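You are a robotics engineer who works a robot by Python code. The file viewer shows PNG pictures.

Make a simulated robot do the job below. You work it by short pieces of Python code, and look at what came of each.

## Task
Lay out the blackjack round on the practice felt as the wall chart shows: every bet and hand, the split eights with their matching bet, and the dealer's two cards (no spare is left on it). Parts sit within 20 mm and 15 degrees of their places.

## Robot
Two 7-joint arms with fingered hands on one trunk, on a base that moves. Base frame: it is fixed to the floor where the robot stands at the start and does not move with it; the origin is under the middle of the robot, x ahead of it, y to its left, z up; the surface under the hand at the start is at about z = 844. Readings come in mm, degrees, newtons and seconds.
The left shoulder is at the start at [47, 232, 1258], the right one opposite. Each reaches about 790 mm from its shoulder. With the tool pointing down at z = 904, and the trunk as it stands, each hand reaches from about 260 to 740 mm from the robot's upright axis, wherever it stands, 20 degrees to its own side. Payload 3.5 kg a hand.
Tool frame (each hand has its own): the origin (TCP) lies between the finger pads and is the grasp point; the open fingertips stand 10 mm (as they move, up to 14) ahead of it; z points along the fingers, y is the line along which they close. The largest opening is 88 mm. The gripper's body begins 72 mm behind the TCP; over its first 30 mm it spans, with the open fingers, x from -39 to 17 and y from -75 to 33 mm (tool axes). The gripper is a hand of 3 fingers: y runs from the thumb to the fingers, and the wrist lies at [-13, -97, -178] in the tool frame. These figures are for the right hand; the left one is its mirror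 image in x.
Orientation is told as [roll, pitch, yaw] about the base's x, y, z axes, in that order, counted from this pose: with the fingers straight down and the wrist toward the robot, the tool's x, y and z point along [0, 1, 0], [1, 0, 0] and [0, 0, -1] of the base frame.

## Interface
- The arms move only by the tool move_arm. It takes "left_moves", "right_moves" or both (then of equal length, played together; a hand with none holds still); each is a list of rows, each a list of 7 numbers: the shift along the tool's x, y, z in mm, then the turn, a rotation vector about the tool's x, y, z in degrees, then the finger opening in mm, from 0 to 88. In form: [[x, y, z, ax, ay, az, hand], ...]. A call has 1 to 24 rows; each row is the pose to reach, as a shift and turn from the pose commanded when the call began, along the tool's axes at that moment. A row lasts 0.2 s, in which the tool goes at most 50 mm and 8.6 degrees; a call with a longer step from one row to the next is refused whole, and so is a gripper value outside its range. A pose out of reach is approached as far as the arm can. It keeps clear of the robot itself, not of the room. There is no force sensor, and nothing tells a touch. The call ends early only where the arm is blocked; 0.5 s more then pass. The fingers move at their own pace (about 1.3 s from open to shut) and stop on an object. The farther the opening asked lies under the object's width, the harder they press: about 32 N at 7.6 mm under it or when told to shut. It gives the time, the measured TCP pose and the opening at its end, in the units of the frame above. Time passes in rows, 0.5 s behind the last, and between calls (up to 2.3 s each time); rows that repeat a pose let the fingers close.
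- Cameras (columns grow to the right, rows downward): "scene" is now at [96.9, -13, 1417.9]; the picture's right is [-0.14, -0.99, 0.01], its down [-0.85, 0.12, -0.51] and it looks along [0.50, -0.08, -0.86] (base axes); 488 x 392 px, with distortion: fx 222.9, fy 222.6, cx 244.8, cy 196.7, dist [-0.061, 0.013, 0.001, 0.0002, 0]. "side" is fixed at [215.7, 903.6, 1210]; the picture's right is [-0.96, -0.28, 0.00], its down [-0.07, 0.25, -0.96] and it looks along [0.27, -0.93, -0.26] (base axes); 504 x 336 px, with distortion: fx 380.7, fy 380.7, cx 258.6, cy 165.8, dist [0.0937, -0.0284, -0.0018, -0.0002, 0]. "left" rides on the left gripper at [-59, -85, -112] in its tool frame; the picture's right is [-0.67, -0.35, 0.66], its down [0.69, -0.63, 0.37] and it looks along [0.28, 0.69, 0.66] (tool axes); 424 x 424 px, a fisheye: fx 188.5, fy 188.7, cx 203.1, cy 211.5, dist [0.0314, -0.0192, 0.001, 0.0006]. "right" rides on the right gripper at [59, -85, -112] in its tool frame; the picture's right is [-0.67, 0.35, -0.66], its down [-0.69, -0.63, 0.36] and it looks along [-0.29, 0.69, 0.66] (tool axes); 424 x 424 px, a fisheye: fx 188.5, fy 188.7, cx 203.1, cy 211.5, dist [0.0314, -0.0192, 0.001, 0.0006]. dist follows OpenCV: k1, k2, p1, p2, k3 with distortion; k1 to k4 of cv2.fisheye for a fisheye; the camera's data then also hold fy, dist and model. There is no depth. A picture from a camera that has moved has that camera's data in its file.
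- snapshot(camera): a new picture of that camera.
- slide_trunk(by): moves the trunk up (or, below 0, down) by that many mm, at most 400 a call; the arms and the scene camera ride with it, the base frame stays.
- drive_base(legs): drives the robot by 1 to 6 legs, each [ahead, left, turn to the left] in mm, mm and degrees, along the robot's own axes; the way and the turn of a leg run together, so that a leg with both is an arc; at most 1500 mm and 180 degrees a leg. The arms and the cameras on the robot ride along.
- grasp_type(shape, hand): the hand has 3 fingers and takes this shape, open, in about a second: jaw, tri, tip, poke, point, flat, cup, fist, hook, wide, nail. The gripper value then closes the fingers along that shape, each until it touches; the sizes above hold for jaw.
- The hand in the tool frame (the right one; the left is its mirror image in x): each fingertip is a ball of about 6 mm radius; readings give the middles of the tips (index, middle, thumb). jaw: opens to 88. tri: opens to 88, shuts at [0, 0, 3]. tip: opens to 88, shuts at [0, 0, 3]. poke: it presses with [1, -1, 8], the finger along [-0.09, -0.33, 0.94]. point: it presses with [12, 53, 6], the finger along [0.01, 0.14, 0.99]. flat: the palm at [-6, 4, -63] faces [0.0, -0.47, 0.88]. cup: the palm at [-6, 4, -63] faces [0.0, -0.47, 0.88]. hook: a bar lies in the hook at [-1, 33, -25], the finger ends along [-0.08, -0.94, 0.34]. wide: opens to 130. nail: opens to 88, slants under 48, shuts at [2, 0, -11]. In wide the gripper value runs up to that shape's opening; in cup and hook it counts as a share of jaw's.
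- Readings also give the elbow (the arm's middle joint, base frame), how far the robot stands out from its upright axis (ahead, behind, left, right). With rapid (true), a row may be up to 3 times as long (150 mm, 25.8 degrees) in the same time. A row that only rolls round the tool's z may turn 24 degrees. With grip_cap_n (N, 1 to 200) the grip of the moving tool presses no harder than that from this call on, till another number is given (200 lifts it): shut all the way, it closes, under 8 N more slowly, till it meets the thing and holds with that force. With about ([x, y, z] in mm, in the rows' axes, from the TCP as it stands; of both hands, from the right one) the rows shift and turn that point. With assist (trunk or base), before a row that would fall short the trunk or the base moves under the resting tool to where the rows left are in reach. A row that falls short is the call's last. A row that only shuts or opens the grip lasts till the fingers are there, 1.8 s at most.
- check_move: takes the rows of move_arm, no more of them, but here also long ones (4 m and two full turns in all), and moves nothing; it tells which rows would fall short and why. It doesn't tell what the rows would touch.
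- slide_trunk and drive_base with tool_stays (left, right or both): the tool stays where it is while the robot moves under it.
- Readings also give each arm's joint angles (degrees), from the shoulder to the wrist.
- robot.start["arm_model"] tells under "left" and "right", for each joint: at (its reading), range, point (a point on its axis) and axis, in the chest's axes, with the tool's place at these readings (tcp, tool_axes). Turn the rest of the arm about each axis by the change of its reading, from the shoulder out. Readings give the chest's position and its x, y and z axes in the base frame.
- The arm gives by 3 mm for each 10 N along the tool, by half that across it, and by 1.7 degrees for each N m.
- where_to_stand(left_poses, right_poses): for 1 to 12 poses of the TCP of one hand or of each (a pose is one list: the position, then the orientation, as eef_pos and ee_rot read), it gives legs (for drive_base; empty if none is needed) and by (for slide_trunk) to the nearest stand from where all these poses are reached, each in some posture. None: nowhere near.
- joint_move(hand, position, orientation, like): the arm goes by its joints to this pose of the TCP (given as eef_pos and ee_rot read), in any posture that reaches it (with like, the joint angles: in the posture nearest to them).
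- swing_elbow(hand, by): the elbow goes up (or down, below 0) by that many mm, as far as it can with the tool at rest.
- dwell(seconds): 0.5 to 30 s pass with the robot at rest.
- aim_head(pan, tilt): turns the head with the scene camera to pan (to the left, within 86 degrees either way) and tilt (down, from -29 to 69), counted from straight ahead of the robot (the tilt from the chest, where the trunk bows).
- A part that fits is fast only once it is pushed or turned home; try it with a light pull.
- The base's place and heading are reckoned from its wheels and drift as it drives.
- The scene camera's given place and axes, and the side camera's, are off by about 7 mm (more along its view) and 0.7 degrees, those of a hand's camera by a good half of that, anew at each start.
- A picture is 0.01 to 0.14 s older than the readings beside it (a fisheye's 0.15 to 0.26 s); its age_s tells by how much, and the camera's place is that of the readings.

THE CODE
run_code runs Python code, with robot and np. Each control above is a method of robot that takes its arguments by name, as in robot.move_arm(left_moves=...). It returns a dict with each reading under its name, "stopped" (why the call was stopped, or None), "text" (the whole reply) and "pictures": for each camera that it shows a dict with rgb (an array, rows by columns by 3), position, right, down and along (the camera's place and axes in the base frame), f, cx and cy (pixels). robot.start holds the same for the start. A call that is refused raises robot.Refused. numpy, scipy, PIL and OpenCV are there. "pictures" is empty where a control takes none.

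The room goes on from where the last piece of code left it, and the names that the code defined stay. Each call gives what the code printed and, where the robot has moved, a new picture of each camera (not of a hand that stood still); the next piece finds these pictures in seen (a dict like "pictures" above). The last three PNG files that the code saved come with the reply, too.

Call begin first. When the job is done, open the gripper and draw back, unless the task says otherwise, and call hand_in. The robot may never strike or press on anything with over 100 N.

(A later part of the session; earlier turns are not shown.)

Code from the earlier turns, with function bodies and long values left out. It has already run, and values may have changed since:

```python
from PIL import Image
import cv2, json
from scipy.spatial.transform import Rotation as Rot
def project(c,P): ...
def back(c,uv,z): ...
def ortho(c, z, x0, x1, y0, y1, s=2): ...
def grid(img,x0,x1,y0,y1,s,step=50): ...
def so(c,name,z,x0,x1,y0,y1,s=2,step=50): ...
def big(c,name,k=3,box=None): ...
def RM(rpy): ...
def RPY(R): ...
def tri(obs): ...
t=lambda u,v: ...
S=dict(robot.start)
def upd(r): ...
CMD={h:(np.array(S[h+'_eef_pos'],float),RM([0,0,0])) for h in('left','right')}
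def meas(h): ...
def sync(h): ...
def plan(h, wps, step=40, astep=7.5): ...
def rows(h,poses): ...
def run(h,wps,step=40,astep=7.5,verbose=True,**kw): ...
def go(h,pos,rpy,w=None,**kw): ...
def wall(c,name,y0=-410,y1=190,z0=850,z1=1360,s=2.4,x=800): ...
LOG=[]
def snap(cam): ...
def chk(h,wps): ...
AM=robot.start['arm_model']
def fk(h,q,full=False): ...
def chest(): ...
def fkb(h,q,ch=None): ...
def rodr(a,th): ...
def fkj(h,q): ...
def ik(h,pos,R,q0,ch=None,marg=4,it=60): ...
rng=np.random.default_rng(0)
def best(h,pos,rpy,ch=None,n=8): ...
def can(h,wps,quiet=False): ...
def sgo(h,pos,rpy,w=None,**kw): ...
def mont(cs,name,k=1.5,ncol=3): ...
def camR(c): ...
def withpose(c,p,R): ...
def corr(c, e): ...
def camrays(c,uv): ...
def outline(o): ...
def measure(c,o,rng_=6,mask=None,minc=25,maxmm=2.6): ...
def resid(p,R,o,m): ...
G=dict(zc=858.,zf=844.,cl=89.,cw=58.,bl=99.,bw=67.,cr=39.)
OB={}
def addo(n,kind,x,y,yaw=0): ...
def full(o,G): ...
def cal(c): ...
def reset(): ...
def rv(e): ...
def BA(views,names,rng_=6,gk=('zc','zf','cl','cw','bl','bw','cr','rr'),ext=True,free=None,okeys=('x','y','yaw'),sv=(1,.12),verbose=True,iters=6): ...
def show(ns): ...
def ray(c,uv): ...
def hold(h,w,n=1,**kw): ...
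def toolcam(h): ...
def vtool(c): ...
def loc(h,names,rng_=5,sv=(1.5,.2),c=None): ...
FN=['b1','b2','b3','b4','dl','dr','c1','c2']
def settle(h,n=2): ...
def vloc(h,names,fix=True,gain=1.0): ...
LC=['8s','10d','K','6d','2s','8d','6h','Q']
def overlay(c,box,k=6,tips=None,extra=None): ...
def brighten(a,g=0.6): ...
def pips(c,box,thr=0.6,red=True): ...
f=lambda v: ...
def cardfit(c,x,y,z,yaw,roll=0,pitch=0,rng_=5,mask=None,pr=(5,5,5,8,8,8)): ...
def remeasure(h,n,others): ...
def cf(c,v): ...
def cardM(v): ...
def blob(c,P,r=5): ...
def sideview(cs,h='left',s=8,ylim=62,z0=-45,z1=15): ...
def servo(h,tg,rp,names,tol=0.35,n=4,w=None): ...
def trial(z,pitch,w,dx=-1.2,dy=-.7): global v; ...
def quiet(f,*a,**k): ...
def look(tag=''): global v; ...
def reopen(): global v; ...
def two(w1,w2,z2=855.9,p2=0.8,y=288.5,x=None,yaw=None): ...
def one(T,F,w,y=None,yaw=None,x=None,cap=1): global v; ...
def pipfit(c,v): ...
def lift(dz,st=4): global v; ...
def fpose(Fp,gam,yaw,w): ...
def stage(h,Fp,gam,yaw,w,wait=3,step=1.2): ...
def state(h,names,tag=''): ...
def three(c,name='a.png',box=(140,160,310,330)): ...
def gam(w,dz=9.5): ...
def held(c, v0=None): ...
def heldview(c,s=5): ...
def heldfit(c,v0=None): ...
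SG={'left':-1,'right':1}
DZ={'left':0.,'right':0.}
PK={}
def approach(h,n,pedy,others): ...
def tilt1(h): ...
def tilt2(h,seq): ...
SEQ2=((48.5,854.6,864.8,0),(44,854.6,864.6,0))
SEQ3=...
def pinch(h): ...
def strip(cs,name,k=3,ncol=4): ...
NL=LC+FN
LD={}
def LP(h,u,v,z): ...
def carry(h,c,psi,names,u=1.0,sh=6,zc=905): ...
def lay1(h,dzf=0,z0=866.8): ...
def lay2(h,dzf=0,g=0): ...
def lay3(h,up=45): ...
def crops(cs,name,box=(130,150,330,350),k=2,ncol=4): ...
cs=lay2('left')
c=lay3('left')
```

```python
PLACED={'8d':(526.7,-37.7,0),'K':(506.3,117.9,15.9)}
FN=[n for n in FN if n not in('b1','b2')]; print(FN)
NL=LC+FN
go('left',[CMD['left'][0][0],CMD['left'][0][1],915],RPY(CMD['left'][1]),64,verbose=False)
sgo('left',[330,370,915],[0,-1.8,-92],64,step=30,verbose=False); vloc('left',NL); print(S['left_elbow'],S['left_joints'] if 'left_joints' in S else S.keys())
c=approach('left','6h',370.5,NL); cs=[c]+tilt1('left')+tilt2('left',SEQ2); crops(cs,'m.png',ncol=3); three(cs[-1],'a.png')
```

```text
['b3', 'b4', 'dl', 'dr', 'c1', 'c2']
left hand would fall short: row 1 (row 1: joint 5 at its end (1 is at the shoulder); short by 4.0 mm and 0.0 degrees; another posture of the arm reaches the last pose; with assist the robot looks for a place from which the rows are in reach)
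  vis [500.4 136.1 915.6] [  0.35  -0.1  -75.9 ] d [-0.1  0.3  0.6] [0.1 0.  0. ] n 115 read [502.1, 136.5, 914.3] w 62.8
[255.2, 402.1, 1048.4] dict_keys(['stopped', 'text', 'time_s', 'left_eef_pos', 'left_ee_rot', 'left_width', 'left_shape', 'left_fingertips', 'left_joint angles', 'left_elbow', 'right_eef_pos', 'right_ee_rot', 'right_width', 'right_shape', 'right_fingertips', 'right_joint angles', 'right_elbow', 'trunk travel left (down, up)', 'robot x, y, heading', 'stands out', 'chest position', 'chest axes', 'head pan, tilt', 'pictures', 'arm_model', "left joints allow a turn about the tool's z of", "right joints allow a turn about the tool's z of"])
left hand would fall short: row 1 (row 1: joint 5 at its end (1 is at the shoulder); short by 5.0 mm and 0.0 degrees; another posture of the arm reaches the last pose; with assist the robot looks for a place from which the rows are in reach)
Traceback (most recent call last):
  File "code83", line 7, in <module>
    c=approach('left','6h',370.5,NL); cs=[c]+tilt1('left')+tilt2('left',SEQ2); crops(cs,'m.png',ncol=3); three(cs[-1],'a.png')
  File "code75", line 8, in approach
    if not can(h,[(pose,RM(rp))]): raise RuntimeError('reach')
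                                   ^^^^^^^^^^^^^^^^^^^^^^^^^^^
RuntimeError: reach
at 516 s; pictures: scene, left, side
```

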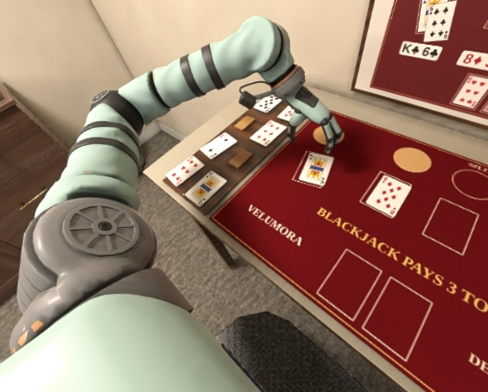

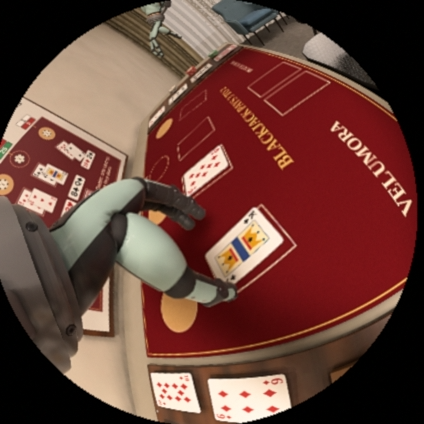

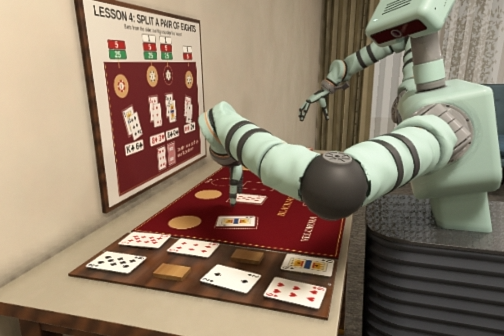

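```python
def fam(h,pos,rpy,n=40,ch=None):
    lo,hi=np.array(AM[h]['range']).T; out=[]
    for k in range(n):
        q,e,el=ik(h,pos,RM(rpy),np.array(S[h+'_joint angles'])+rng.normal(0,30,7) if k%2 else rng.uniform(lo,hi),ch)
        if e<1: out.append((q,el))
    out.sort(key=lambda o:(np.sign(o[0][5]),o[1][2]))
    for q,el in out[::max(1,len(out)//10)]: print(np.round(q),np.round(el))
for pos,rp in(([312,375,858],[0,0,-90]),([312,360,862],[0,14,-90]),([324,-80,866],[0,-12,-90])):
    print(pos); fam('left',pos,rp)
```

```text
[312, 375, 858]
[  -8.   65.   37.  104.  160. -136.  -31.] [ 52. 424. 957.]
[ -13.   69.   36.  104.  157. -126.  -40.] [ 45. 432. 983.]
[ -18.   73.   36.  103.  156. -119.  -46.] [  41.  437. 1005.]
[ -23.   77.   36.  103.  156. -112.  -52.] [  39.  441. 1029.]
[ 146.  137. -143.  104.  154. -105.  -63.] [  43.  428. 1072.]
[-43.  89.  41. 102. 160. -95. -70.] [  46.  442. 1101.]
[ 121.  127. -130.  105.  160.  -90.  -78.] [  57.  430. 1133.]
[ 121.  127. -130.  105.  160.  -90.  -78.] [  57.  430. 1133.]
[  -1.  133.  -40.  104. -159.  -72. -120.] [ 155.  377. 1247.]
[  -7.   64.   38.  104. -125.  139.   45.] [ 55. 422. 951.]
[ 62. 122. -85. 106. -50.  78.  41.] [  90.  418. 1192.]
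[-18. 143. -36. 103.  -3.  75.   4.] [ 202.  343. 1262.]
[312, 360, 862]
[  -1.   59.   38.  117.  160. -155.   -6.] [ 71. 410. 924.]
[  -6.   63.   37.  116.  152. -141.  -18.] [ 60. 421. 948.]
[ -12.   69.   37.  116.  146. -126.  -30.] [ 48. 432. 983.]
[ -22.   77.   38.  116.  143. -112.  -40.] [  40.  441. 1029.]
[ -28.   81.   40.  115.  142. -105.  -45.] [  39.  443. 1052.]
[ 79. 126. -91. 119. 149. -72. -75.] [  68.  417. 1188.]
[ 41. 128. -61. 119. 159. -62. -88.] [  94.  399. 1229.]
[ 39. 128. -60. 119. 160. -62. -88.] [  96.  397. 1231.]
[ -12.   69.   37.  116. -124.  127.   61.] [ 49. 431. 981.]
[ 70. 126. -84. 119. -68.  70.  64.] [  73.  414. 1197.]
[148.  51. 140. 117.  27.  62. -16.] [ 301.  252. 1296.]
[324, -80, 866]
[  30.    7.  -16.  139.  111. -139.   30.] [208. 157. 785.]
[  34.   19.  -22.  139.  104. -120.   25.] [233. 211. 804.]
[  36.   24.  -24.  139.  102. -112.   23.] [244. 233. 817.]
[  39.   30.  -28.  140.  100. -102.   21.] [258. 259. 837.]
[  40.   31.  -29.  140.   99. -101.   21.] [260. 263. 840.]
[ 43.  38. -33. 140.  97. -92.  20.] [275. 286. 865.]
[ 47.  43. -37. 140.  95. -84.  19.] [286. 303. 890.]
[ 49.  45. -40. 140.  94. -80.  19.] [292. 310. 902.]
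[ 49.  45. -40. 140.  94. -80.  19.] [292. 310. 903.]
[  33.   17.  -21.  139. -160.  123.  120.] [228. 200. 799.]
at 516 s; pictures: none, as the robot has not moved
```

```python
cp0,cR0=chest(); b0=np.array(S['robot x, y, heading'],float); print(cp0,b0,S['stands out'],S['right_joint angles'],S['right_elbow'])
def chat(bx,by): 
    cp,cR=chest(); b=S['robot x, y, heading']; return cp+[bx-b[0],by-b[1],0],cR
QL=np.array([58.4,77.2,-33.4,107.9,131.8,-81.8,-12.7])
def marg(h,pos,rpy,bx,by,seeds):
    lo,hi=np.array(AM[h]['range']).T; b=-99,None,None
    for q0 in seeds:
        q,e,el=ik(h,pos,RM(rpy),q0,chat(bx,by),marg=0,it=30)
        if e<1 and el[2]>970:
            m=min((q-lo)[[0,1,2,4,5,6]].min(),(hi-q).min(),(q[3]-25))
            if m>b[0]: b=m,q,el
    return b
seedsL=[QL,QL+[30,15,-30,0,0,20,0],[-18,73,36,103,156,-119,-46],[47,60,-37,130,95,-70,19]]
T={'6h':([312,375,858],[0,0,-90]),'dl':([324,-80,866],[0,-12,-90]),'Q':([308,288,858],[0,0,-90]),'b3s':([499,-191,866],[0,-12,-90]),'10d':([647,285,858],[0,0,-90]),'b4':([498,-335,866],[0,-12,-103.7]),'2s':([426,372,858],[0,0,-90]),'b4s':([466,-348,866],[0,-12,-103.7])}
print(list(T))
for bx in(9,-70,-150):
  for by in(-300,-200,-100,0,100):
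    print(bx,by,[int(marg('left',*T[k],bx,by,seedsL)[0]) for k in T])
```

```text
[  50.8  -98.3 1074.3] [   9.  -101.2   -0. ] [534.0, 233.0, 569.0, 576.0] [31.4, 142.2, -46.4, 109.6, -18.9, 40.6, 112.0] [82.5, -543.3, 1290.3]
['6h', 'dl', 'Q', 'b3s', '10d', 'b4', '2s', 'b4s']
9 -300 [-99, 7, -99, 27, -99, 30, -99, 35]
9 -200 [-99, 1, 6, 41, -99, 35, 0, 41]
9 -100 [7, 2, 15, 50, -99, 24, 8, 27]
9 0 [17, 13, 9, 41, 16, -99, 18, -99]
9 100 [8, 30, -99, 17, 27, -99, 28, -99]
-70 -300 [-99, 22, 0, 34, -99, 35, -99, 39]
-70 -200 [0, 17, 7, 30, -99, 16, -99, 29]
-70 -100 [8, 19, 16, 41, -99, -99, 10, -99]
-70 0 [17, 28, 22, 17, -99, -99, 18, -99]
-70 100 [21, 44, 14, -99, -99, -99, 28, -99]
-150 -300 [-99, 24, 3, 20, -99, -99, -99, 3]
-150 -200 [3, 27, 8, 15, -99, -99, -99, -99]
-150 -100 [9, 37, 16, -99, -99, -99, -6, -99]
-150 0 [18, 46, 26, -99, -99, -99, 21, -99]
-150 100 [28, 44, 32, -99, -99, -99, 29, -99]
at 516 s; pictures: none, as the robot has not moved
```

```python
ODO=np.zeros(3)  # map = Rz(ODO[2]) @ (p - O0) + O0 + ODO[:2]
O0=np.array([450.,-100,0])
def oR(): return Rot.from_euler('z',ODO[2],degrees=True).as_matrix()
def oP(p): return oR()@(np.array(p,float)-O0)+O0+[ODO[0],ODO[1],0]
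def meas(h): return oP(S[h+'_eef_pos']),oR()@RM(S[h+'_ee_rot'])
def snap(cam):
    r=robot.snapshot(camera=cam); c=r['pictures'][cam]
    if cam!='side':
        c['position']=oP(c['position'])
        for k in('right','down','along'): c[k]=oR()@np.array(c[k],float)
    c['S']={k:v for k,v in S.items() if k not in('text','arm_model')}; c['name']=cam; c['ODO']=ODO.copy(); LOG.append(c); return c
def drive(bx,by):
    b=S['robot x, y, heading']; a=np.radians(b[2]); d=np.array([bx-b[0],by-b[1]])
    old={h:meas(h) for h in('left','right')}
    r=upd(robot.drive_base(legs=[[float(d[0]*np.cos(a)+d[1]*np.sin(a)),float(-d[0]*np.sin(a)+d[1]*np.cos(a)),float(-b[2])]]))
    for h in old: sync(h)
    print('base',S['robot x, y, heading'],r['stopped'],'t',S['time_s']); return r
def odo(h,names):
    settle(h); c=snap(h)
    for r_ in(12,6): BA([c],names,r_,gk=(),ext=False,free=[],sv=(6,.6),verbose=False)
    p,R,c=loc(h,names,sv=(6,.6),c=c); p0,R0=meas(h)
    er=Rot.from_matrix(R@R0.T).as_rotvec(degrees=True); print('odo: vis-read',np.round(p-p0,1),np.round(er,2),'n',c['nobs']); return p,R,c,p-p0,er
p,R=CMD['left']; run('left',[(p+[0,0,15],R)],verbose=False)
_=odo('left',NL)
drive(-70,30)
_=odo('left',NL); print(S['left_eef_pos'],S['right_eef_pos'],S['left_joint angles'])
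```

```text
Traceback (most recent call last):
  File "code88", line 24, in <module>
    p,R=CMD['left']; run('left',[(p+[0,0,15],R)],verbose=False)
                     ~~~^^^^^^^^^^^^^^^^^^^^^^^^^^^^^^^^^^^^^^^
  File "code4", line 20, in run
    poses=plan(h,wps,step,astep); r=None
  File "code4", line 10, in plan
    q,Q,w=wp[:3]; st=wp[3] if len(wp)>3 else step
    ^^^^^
ValueError: not enough values to unpack (expected 3, got 2)
at 516 s; pictures: none, as the robot has not moved
```

```python
p,R=CMD['left']; run('left',[(p+[0,0,15],R,64)],verbose=False)
_=odo('left',NL)
drive(-70,30)
_=odo('left',NL); print(S['left_eef_pos'],S['right_eef_pos'],S['left_joint angles'])
```

```text
odo: vis-read [-0.4 -0.5  0.5] [ 0.01 -0.15 -0.13] n 116
base [-69.7, 31.5, -0.0] None t 519.1
odo: vis-read [-4.9  4.9  1.4] [-0.05  0.    0.09] n 182
[425.6, 260.0, 929.4] [347.9, -450.8, 993.4] [60.4, 77.7, -33.3, 107.7, 133.6, -83.3, -11.4]
at 520 s; pictures: scene, right, left, side
```

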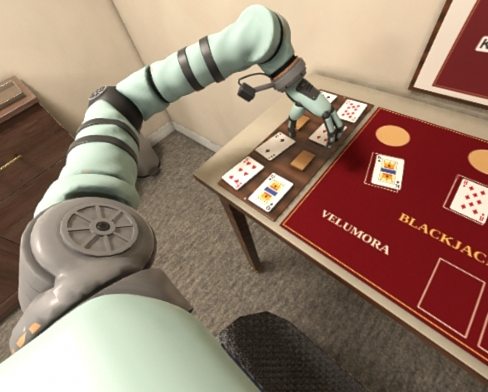

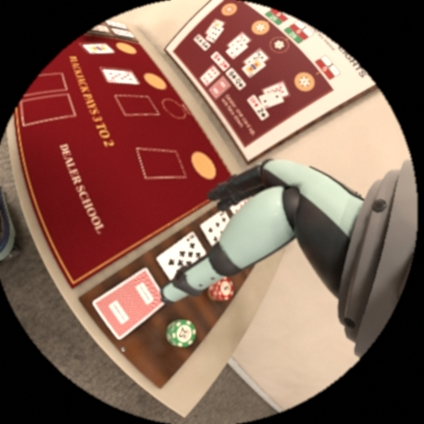

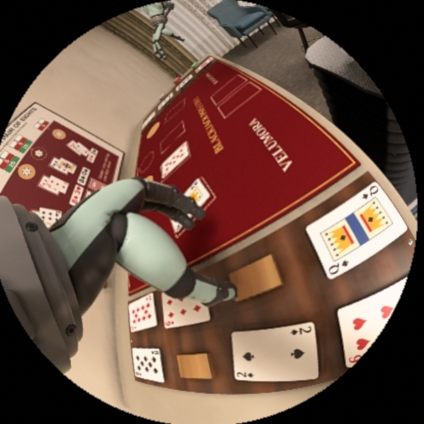

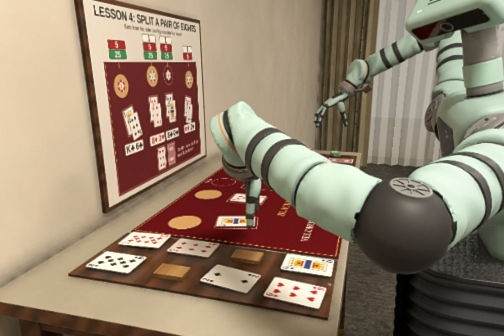

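```python
def fixodo(h,names):
    p,R,c,d,er=odo(h,names)
    assert c['nobs']>40 and np.linalg.norm(d)<25
    ODO[2]+=er[2]+0.1; p0,_=meas(h); ODO[:2]+=(p-p0)[:2]
    for k in('left','right'): sync(k)
    p,R,c=vloc(h,names); print('ODO',ODO); return c
fixodo('left',NL)
sgo('left',[330,370,915],[0,-1.8,-92],64,step=30,verbose=False); vloc('left',NL)
c=approach('left','6h',370.5,NL); cs=[c]+tilt1('left')+tilt2('left',SEQ2); crops(cs,'m.png',ncol=3); three(cs[-1],'a.png'); print(S['left_joint angles'])
```

```text
odo: vis-read [-4.8  5.   1.2] [-0.03  0.02  0.09] n 182
  vis [420.8 264.8 930.6] [  0.3  -0.1 -75.9] d [-0.1  0.1  1.2] [-0.   0.  -0.1] n 182 read [425.8, 259.8, 929.4] w 62.8
ODO [-3.59851129  5.04191123  0.19045115]
   q [24.4, 101.7, -13.4, 109.9, 161.5, -83.7, -52.7] elbow [75.0, 557.0, 1124.8]
  vis [328.1 371.7 916.3] [  0.11  -1.89 -92.02] d [-1.9  1.7  1.3] [-0.1 -0.1 -0. ] n 111 read [331.9, 365.9, 916.1] w 62.8
straddle [312.4 375.3 858.4] [  0.2  -2.1 -89.9] elbow [63.5, 561.0, 1111.3]
 w 59.3 rpy [  0.2  -2.  -89.9] finger [311.7 338.9 856.9] thumb [311.6 410.2 854.4] n 46
 w 50.9 rpy [  0.2  -1.9 -89.9] finger [311.8 341.6 856.9] thumb [311.7 404.5 854.8] n 49
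 w 46.8 rpy [ -0.1   0.2 -89.9] finger [310.9 341.6 855. ] thumb [310.8 400.4 855.1] n 53
 w 48.1 rpy [  0.2   9.5 -89.9] finger [311.4 340.1 854.9] thumb [311.2 399.4 864.8] n 57
 w 43.8 rpy [  0.1  10.3 -89.9] finger [311.2 341.1 854.6] thumb [311.1 396.  864.6] n 59
[25.4, 99.4, -18.8, 119.6, 139.9, -76.6, -41.8]
at 541 s; pictures: scene, left, side, m.png, a.png
```

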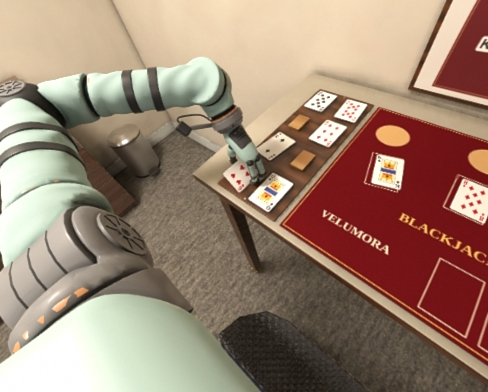

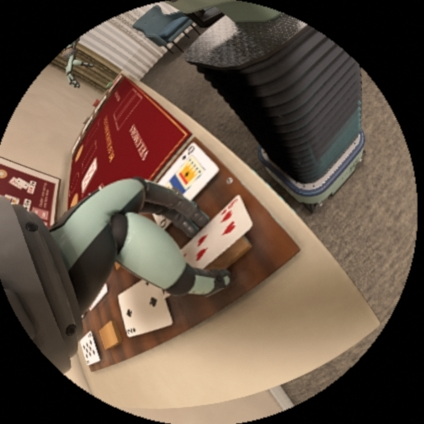

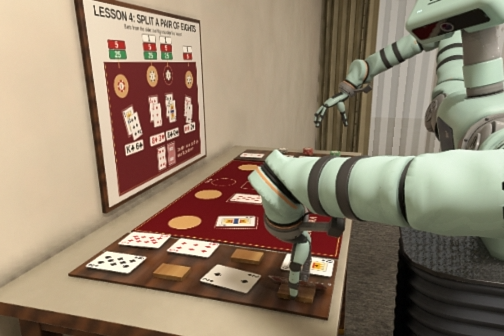

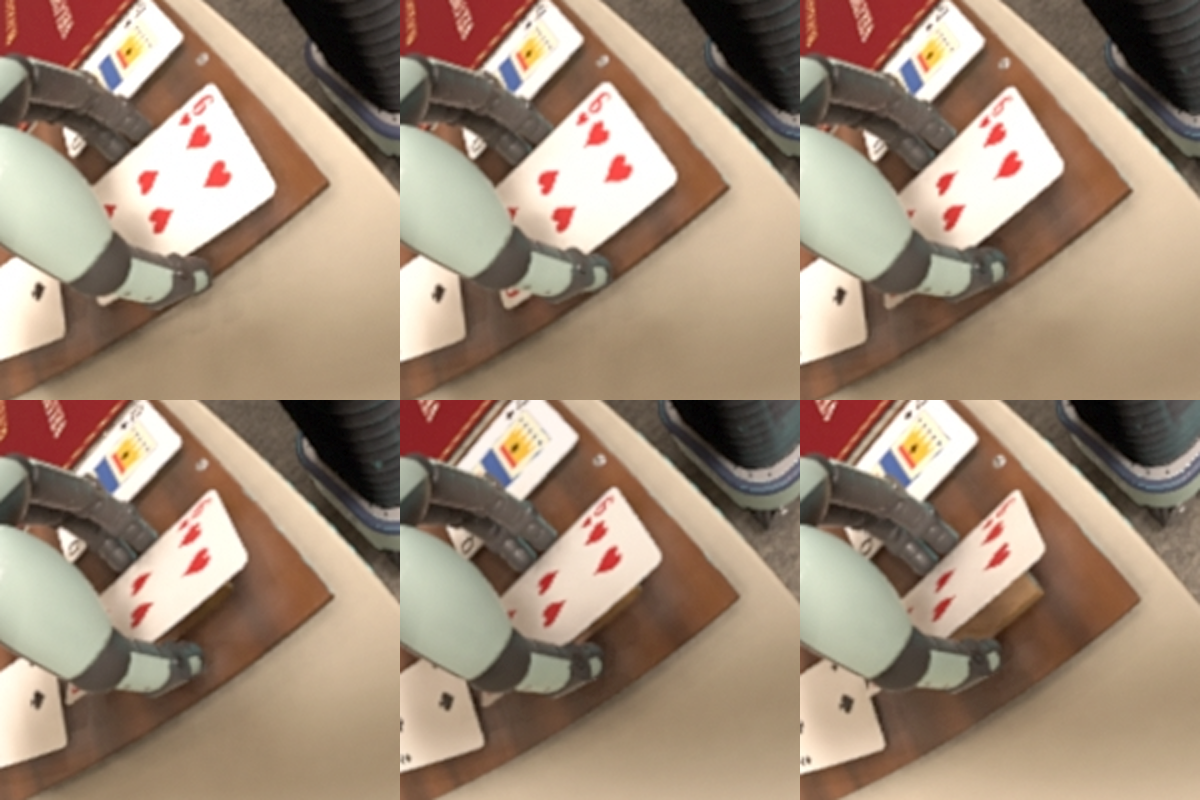

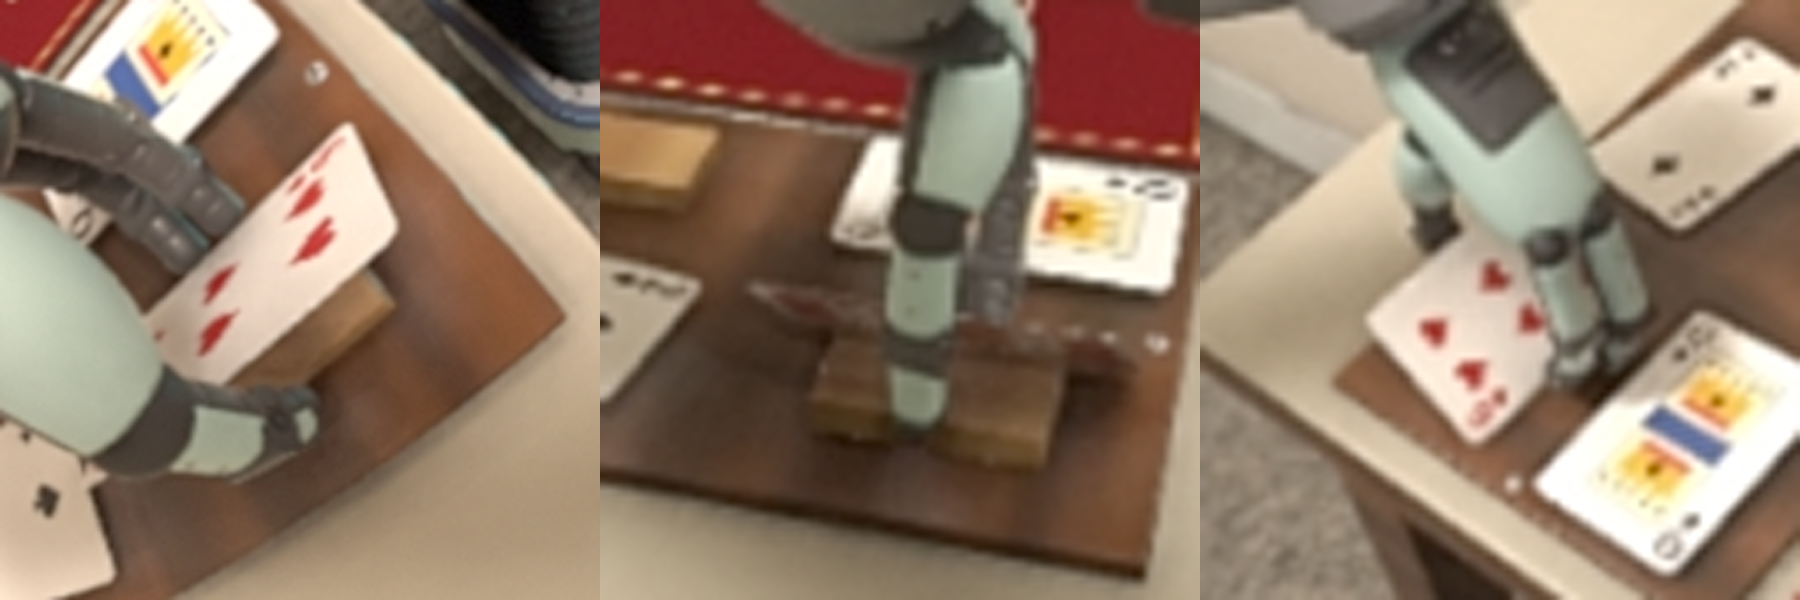

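```python
cs=tilt2('left',SEQ3); crops(cs,'m.png',k=1.5,ncol=5); three(cs[-1],'a.png')
```

```text
w 41.0 rpy [  0.1  10.2 -89.9] finger [310.7 340.8 855. ] thumb [310.6 392.9 864.4] n 59
 w 36.9 rpy [  0.2  10.9 -89.9] finger [311.2 340.8 855.3] thumb [311.1 388.8 864.6] n 60
 w 32.9 rpy [  0.   12.3 -89.9] finger [310.6 340.2 855.2] thumb [310.6 384.1 864.8] n 60
 w 28.9 rpy [  0.   13.1 -89.9] finger [310.7 339.7 855.8] thumb [310.6 379.5 865. ] n 65
 w 28.9 rpy [  0.   13.7 -89.9] finger [310.4 338.4 855.1] thumb [310.3 378.1 864.8] n 64
 w 21.4 rpy [ -0.   14.4 -90. ] finger [311.  341.  856.8] thumb [311.  373.3 865.1] n 74
 w 15.3 rpy [ -0.   11.4 -90. ] finger [311.  341.8 859.7] thumb [311.  368.5 865.1] n 80
 w 12.5 rpy [  0.3   5.9 -90. ] finger [311.5 341.3 863.4] thumb [311.4 365.6 865.9] n 79
 w 8.0 rpy [ -0.   -0.  -90.1] finger [311.6 342.1 867.2] thumb [311.6 362.1 867.1] n 77
at 557 s; pictures: scene, left, side, m.png, a.png
```

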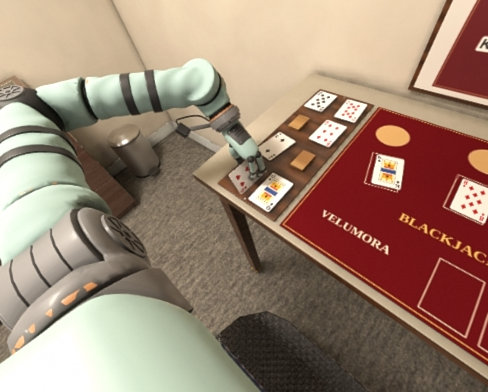

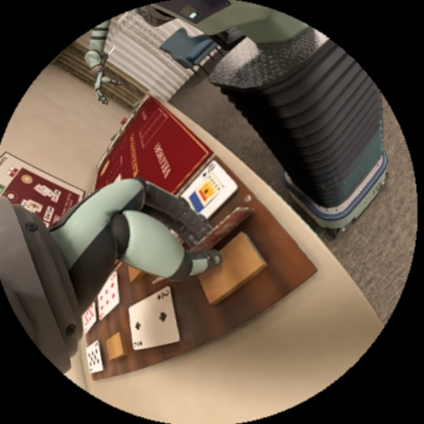

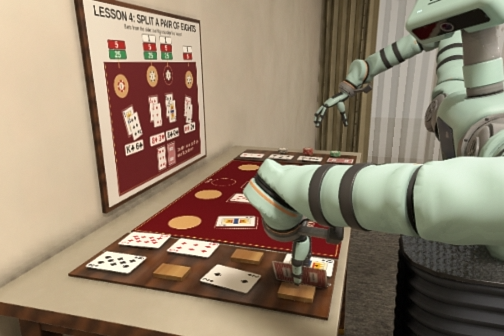

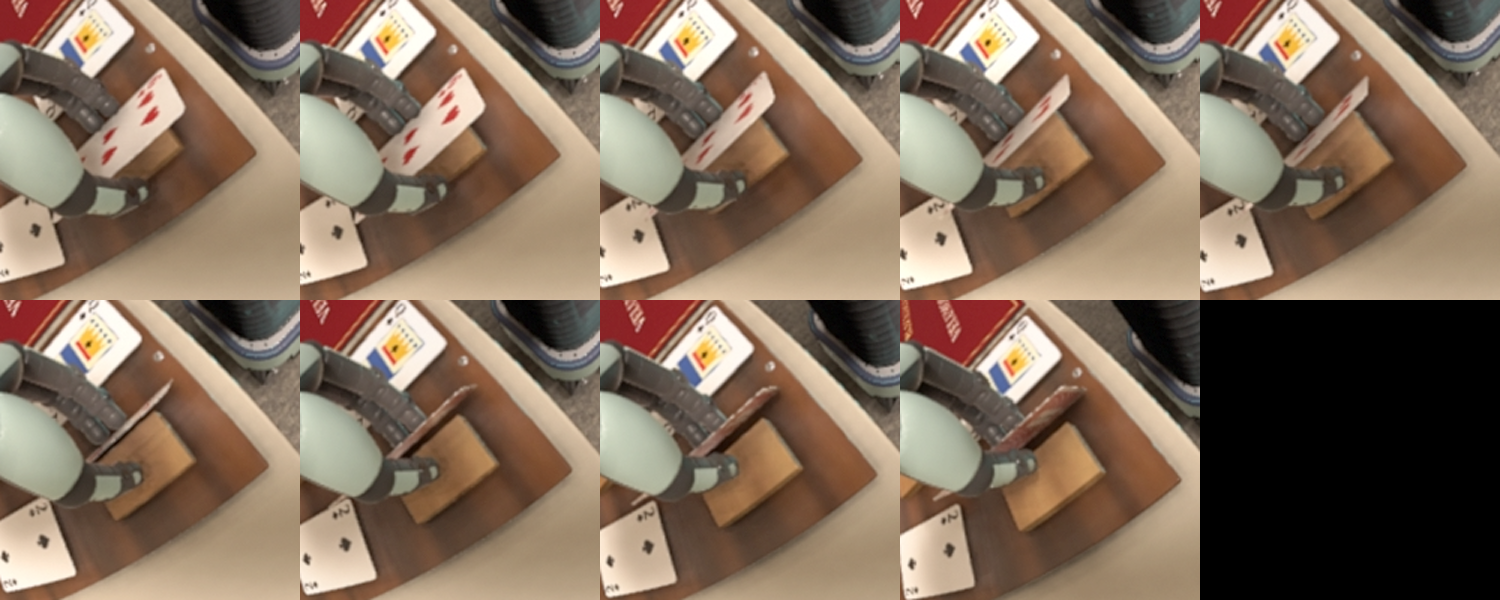

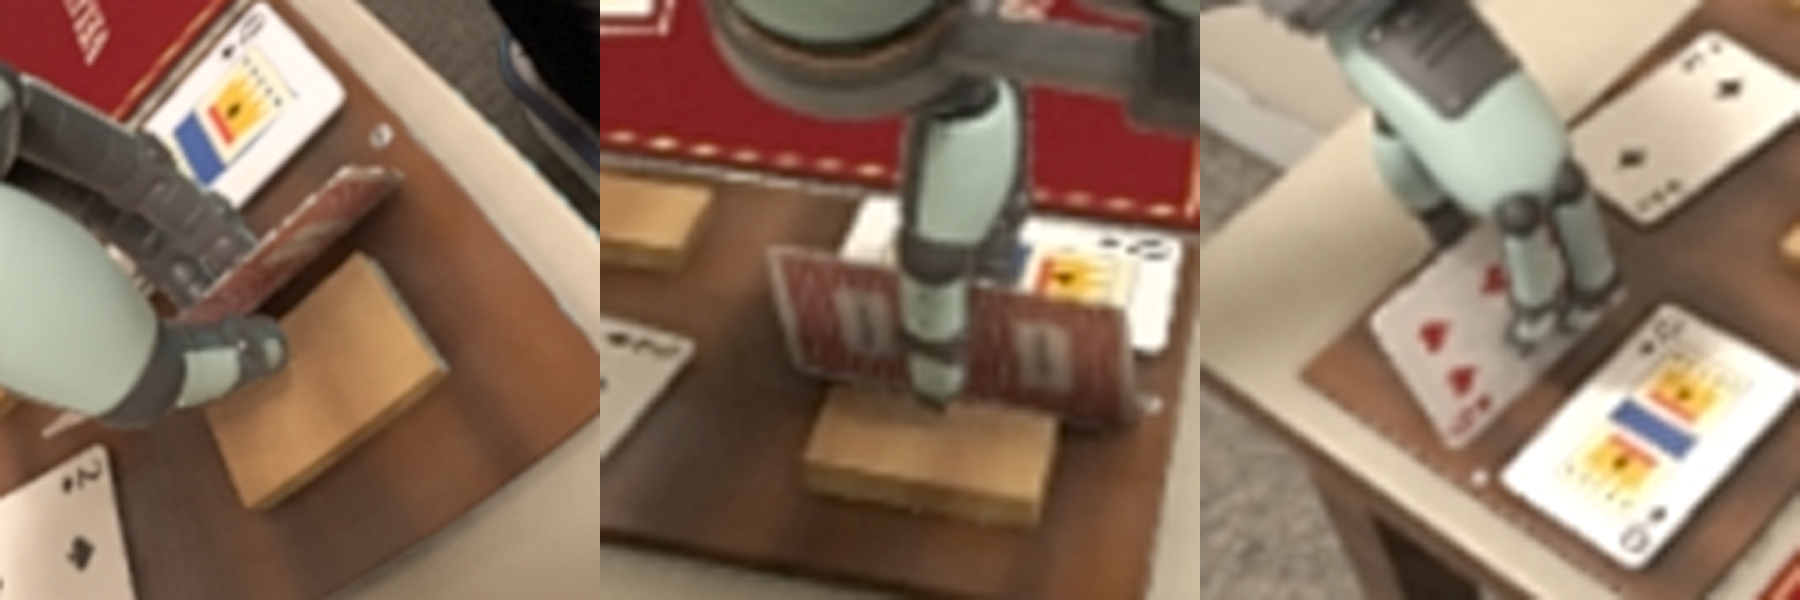

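```python
def take(h,up=40):
    c=pinch(h); p,R=vtool(c); PK[h]['depth']=p[2]-DZ[h]-848.0; print('depth',PK[h]['depth'])
    p,R=CMD[h]; run(h,[(p+[0,0,8],R,0,4),(p+[0,0,up],R,0,8)],verbose=False); return state(h,PK[h]['names'])
c=take('left'); LC.remove('6h'); NL=LC+FN; three(c,'a.png')
OB['8dP']=dict(OB['8s']); print(OB['8s'],OB['b1'],G)
```

```text
w 0.0 rpy [  0.   -0.1 -90.1] finger [311.4 343.1 867. ] thumb [311.4 355.1 867. ] n 76
[[-8.7, 3.7, 4.6], [7.1, 4.8, 5.1], [0.1, -4.9, 2.0]]
depth 21.962719811619536
 w 0.0 rpy [  0.   -0.  -90.1] finger [311.5 341.7 906.4] thumb [311.5 353.7 906.4] n 81
{'kind': 'card', 'x': 647.3350971674402, 'y': 370.5915944994273, 'yaw': -0.6910285759864594} {'kind': 'box', 'x': 502.1200229752168, 'y': 124.42022025708002, 'yaw': 14.141413878957069} {'zc': 857.3845212430215, 'zf': 846.3019276546087, 'cl': 89.5050443708937, 'cw': 57.6765652398572, 'bl': 96.70139679004737, 'bw': 64.21421724475, 'cr': 38.227389956054004, 'rr': 0.0}
at 561 s; pictures: scene, left, side, a.png
```

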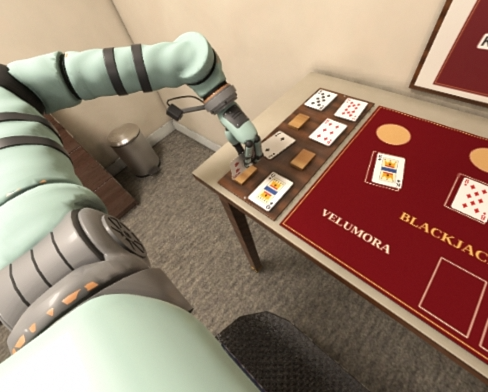

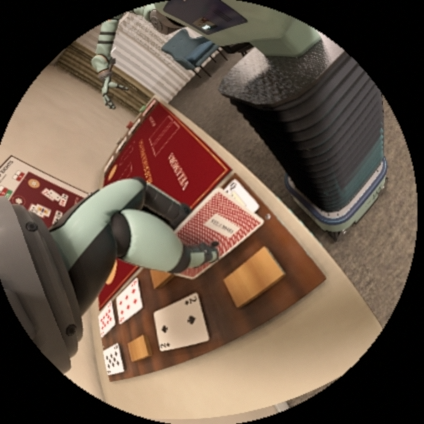

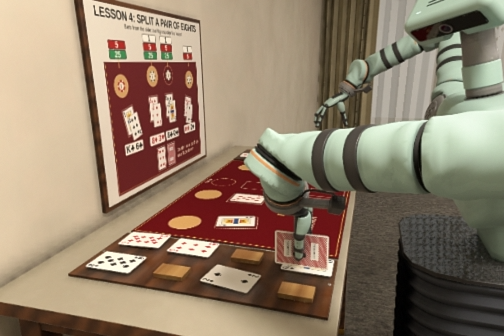

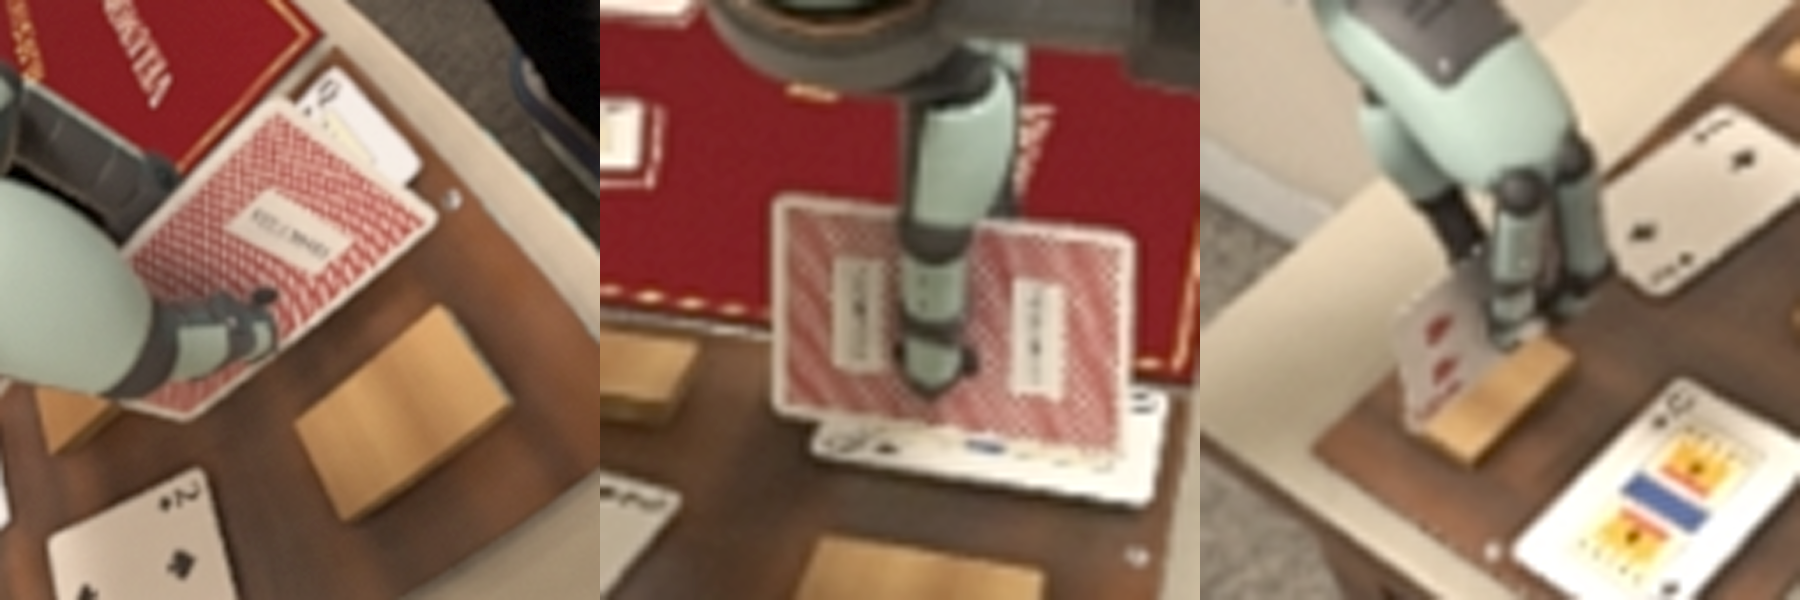

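```python
del OB['8dP']
Image.fromarray(heldview(c)).save('h.png')
def carry(h,c,psi,names,u=0.0,sh=6,zc=912):
    LD[h]=dict(c=np.array(c,float),psi=psi,Y=90*SG[h]+psi,u=u,sh=sh,names=names); k=LD[h]
    a=LP(h,u,26.7-sh,zc); b=LP(h,u,26.7-sh,880)
    for pose,g in((a,-6),(b,-12),(LP(h,u,-10,853),0)):
        if not can(h,[(pose,RM([0,g,k['Y']]))]): raise RuntimeError('reach')
    p,R=CMD[h]
    if p[2]<zc-2: run(h,[([p[0],p[1],zc],R,0,12)],verbose=False)
    go(h,a,[0,-6,k['Y']],0,step=25,verbose=False); quiet(vloc,h,names); print('elbow',S[h+'_elbow'],S[h+'_joint angles'])
    if S[h+'_elbow'][2]<1010:
        upd(robot.swing_elbow(hand=h,by=float(1050-S[h+'_elbow'][2]))); quiet(vloc,h,names); print('elbow',S[h+'_elbow'],S[h+'_joint angles'])
    go(h,b,[0,-12,k['Y']],0,step=10,verbose=False); p,R,c=vloc(h,names); print('elbow',S[h+'_elbow'])
    return c
sgo('left',[385,150,915],[0,-3,-90],0,step=25,verbose=False)
c=carry('left',(323.9,-59.7),0,NL,u=1); three(c,'a.png')
```

```text
q [67.2, 63.3, -39.5, 114.4, 127.5, -83.0, -5.9] elbow [239.7, 479.1, 1016.3]
elbow [324.9, 307.2, 1002.3] [83.5, 29.5, -55.9, 110.1, 98.1, -75.3, 23.6]
elbow [329.5, 314.9, 1051.3] [92.2, 34.5, -65.9, 110.4, 99.2, -62.5, 21.7]
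  vis [323.9 -80.3 878.9] [  0.12 -11.89 -90.16] d [-1.   0.1 -1.1] [ 0.1 -0.1 -0.1] n 49 read [326.6, -86.2, 880.2] w 0.0
elbow [321.1, 331.5, 1009.5]
at 570 s; pictures: scene, left, side, h.png, a.png
```

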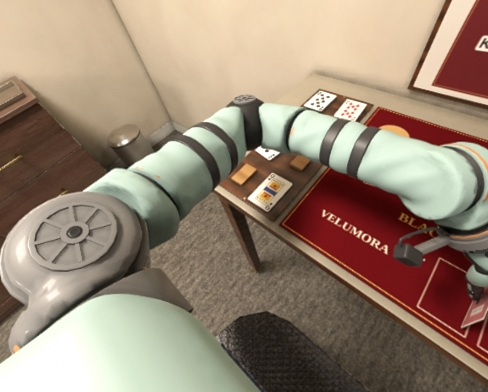

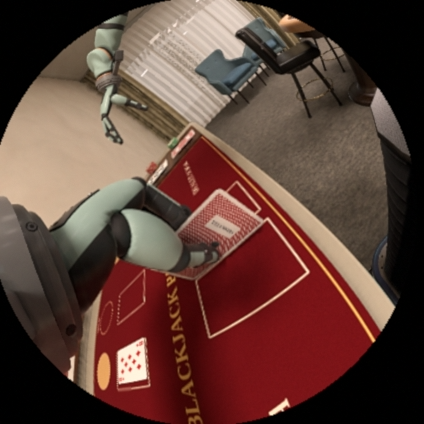

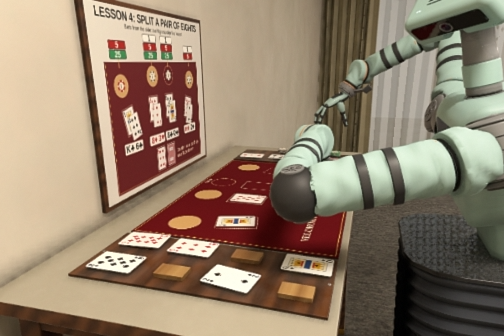

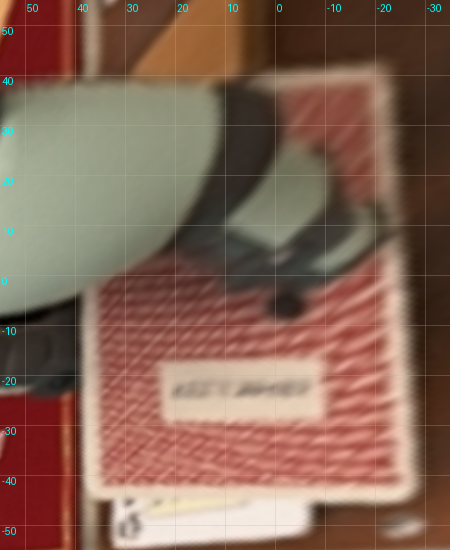

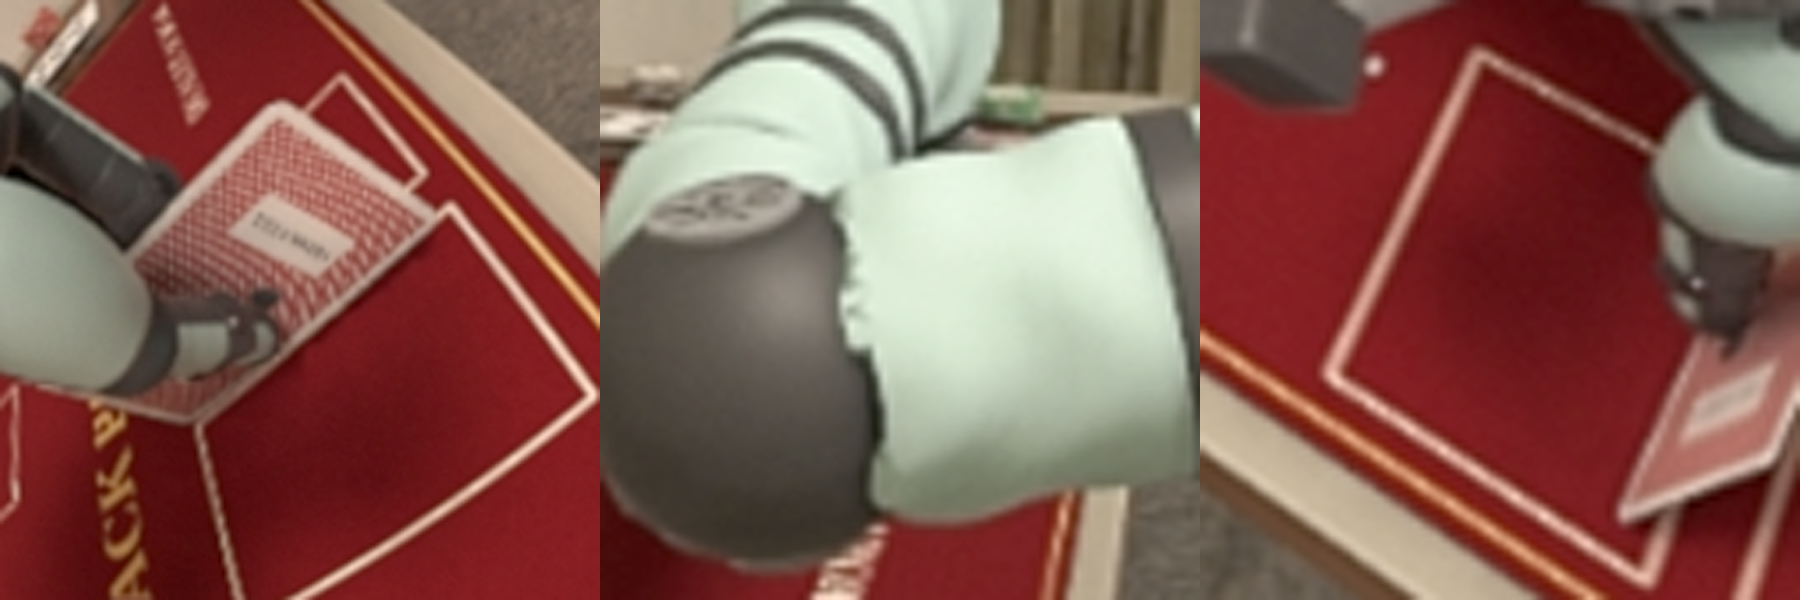

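```python
cs=lay1('left',0,867.8); cs+=lay2('left',-0.7); c=lay3('left'); crops(cs+[c],'m.png',k=1.5,ncol=6); three(c,'a.png')
print(cardfit(c,323.9,-59.7,846.8,0,rng_=8,pr=(10,10,.3,.3,.3,10)))
```

```text
down [323.4 -80.6 869.2]
 w 10.6 rpy [  0.2 -12.1 -89.8] finger [325.4 -85.4 863.7] thumb [325.4 -63.3 859. ] n 36
 w 18.1 rpy [  0.1  -6.  -89.8] finger [325.  -87.7 858.3] thumb [324.9 -57.7 855.2] n 48
 w 21.5 rpy [  0.2   0.  -90.2] finger [324.8 -85.7 852.6] thumb [324.9 -52.2 852.6] n 53
 w 29.2 rpy [  0.2   0.  -90.2] finger [324.8 -85.4 852.4] thumb [324.9 -44.2 852.4] n 54
 w 37.5 rpy [  0.2  -0.1 -90.2] finger [325.3 -85.9 852.8] thumb [325.4 -36.4 852.8] n 51
 w 44.4 rpy [  0.2  -0.1 -90.2] finger [324.7 -85.6 852.3] thumb [324.9 -29.2 852.1] n 44
 w 49.9 rpy [  0.2   0.1 -90.1] finger [320.4 -85.2 852.2] thumb [320.5 -23.3 852.3] n 35
 w 56.7 rpy [  0.2  -0.1 -90.2] finger [325.  -86.2 851.8] thumb [325.2 -17.5 851.7] n 41
 w 66.5 rpy [  0.1  -0.  -90.2] finger [324.8 -86.6 852.1] thumb [325.   -8.1 852. ] n 38
(array([319.33441608, -63.24204983, 847.03114611,  -0.38423842,
         0.11303425,   0.54005805]), 22)
at 589 s; pictures: scene, left, side, m.png, a.png
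```

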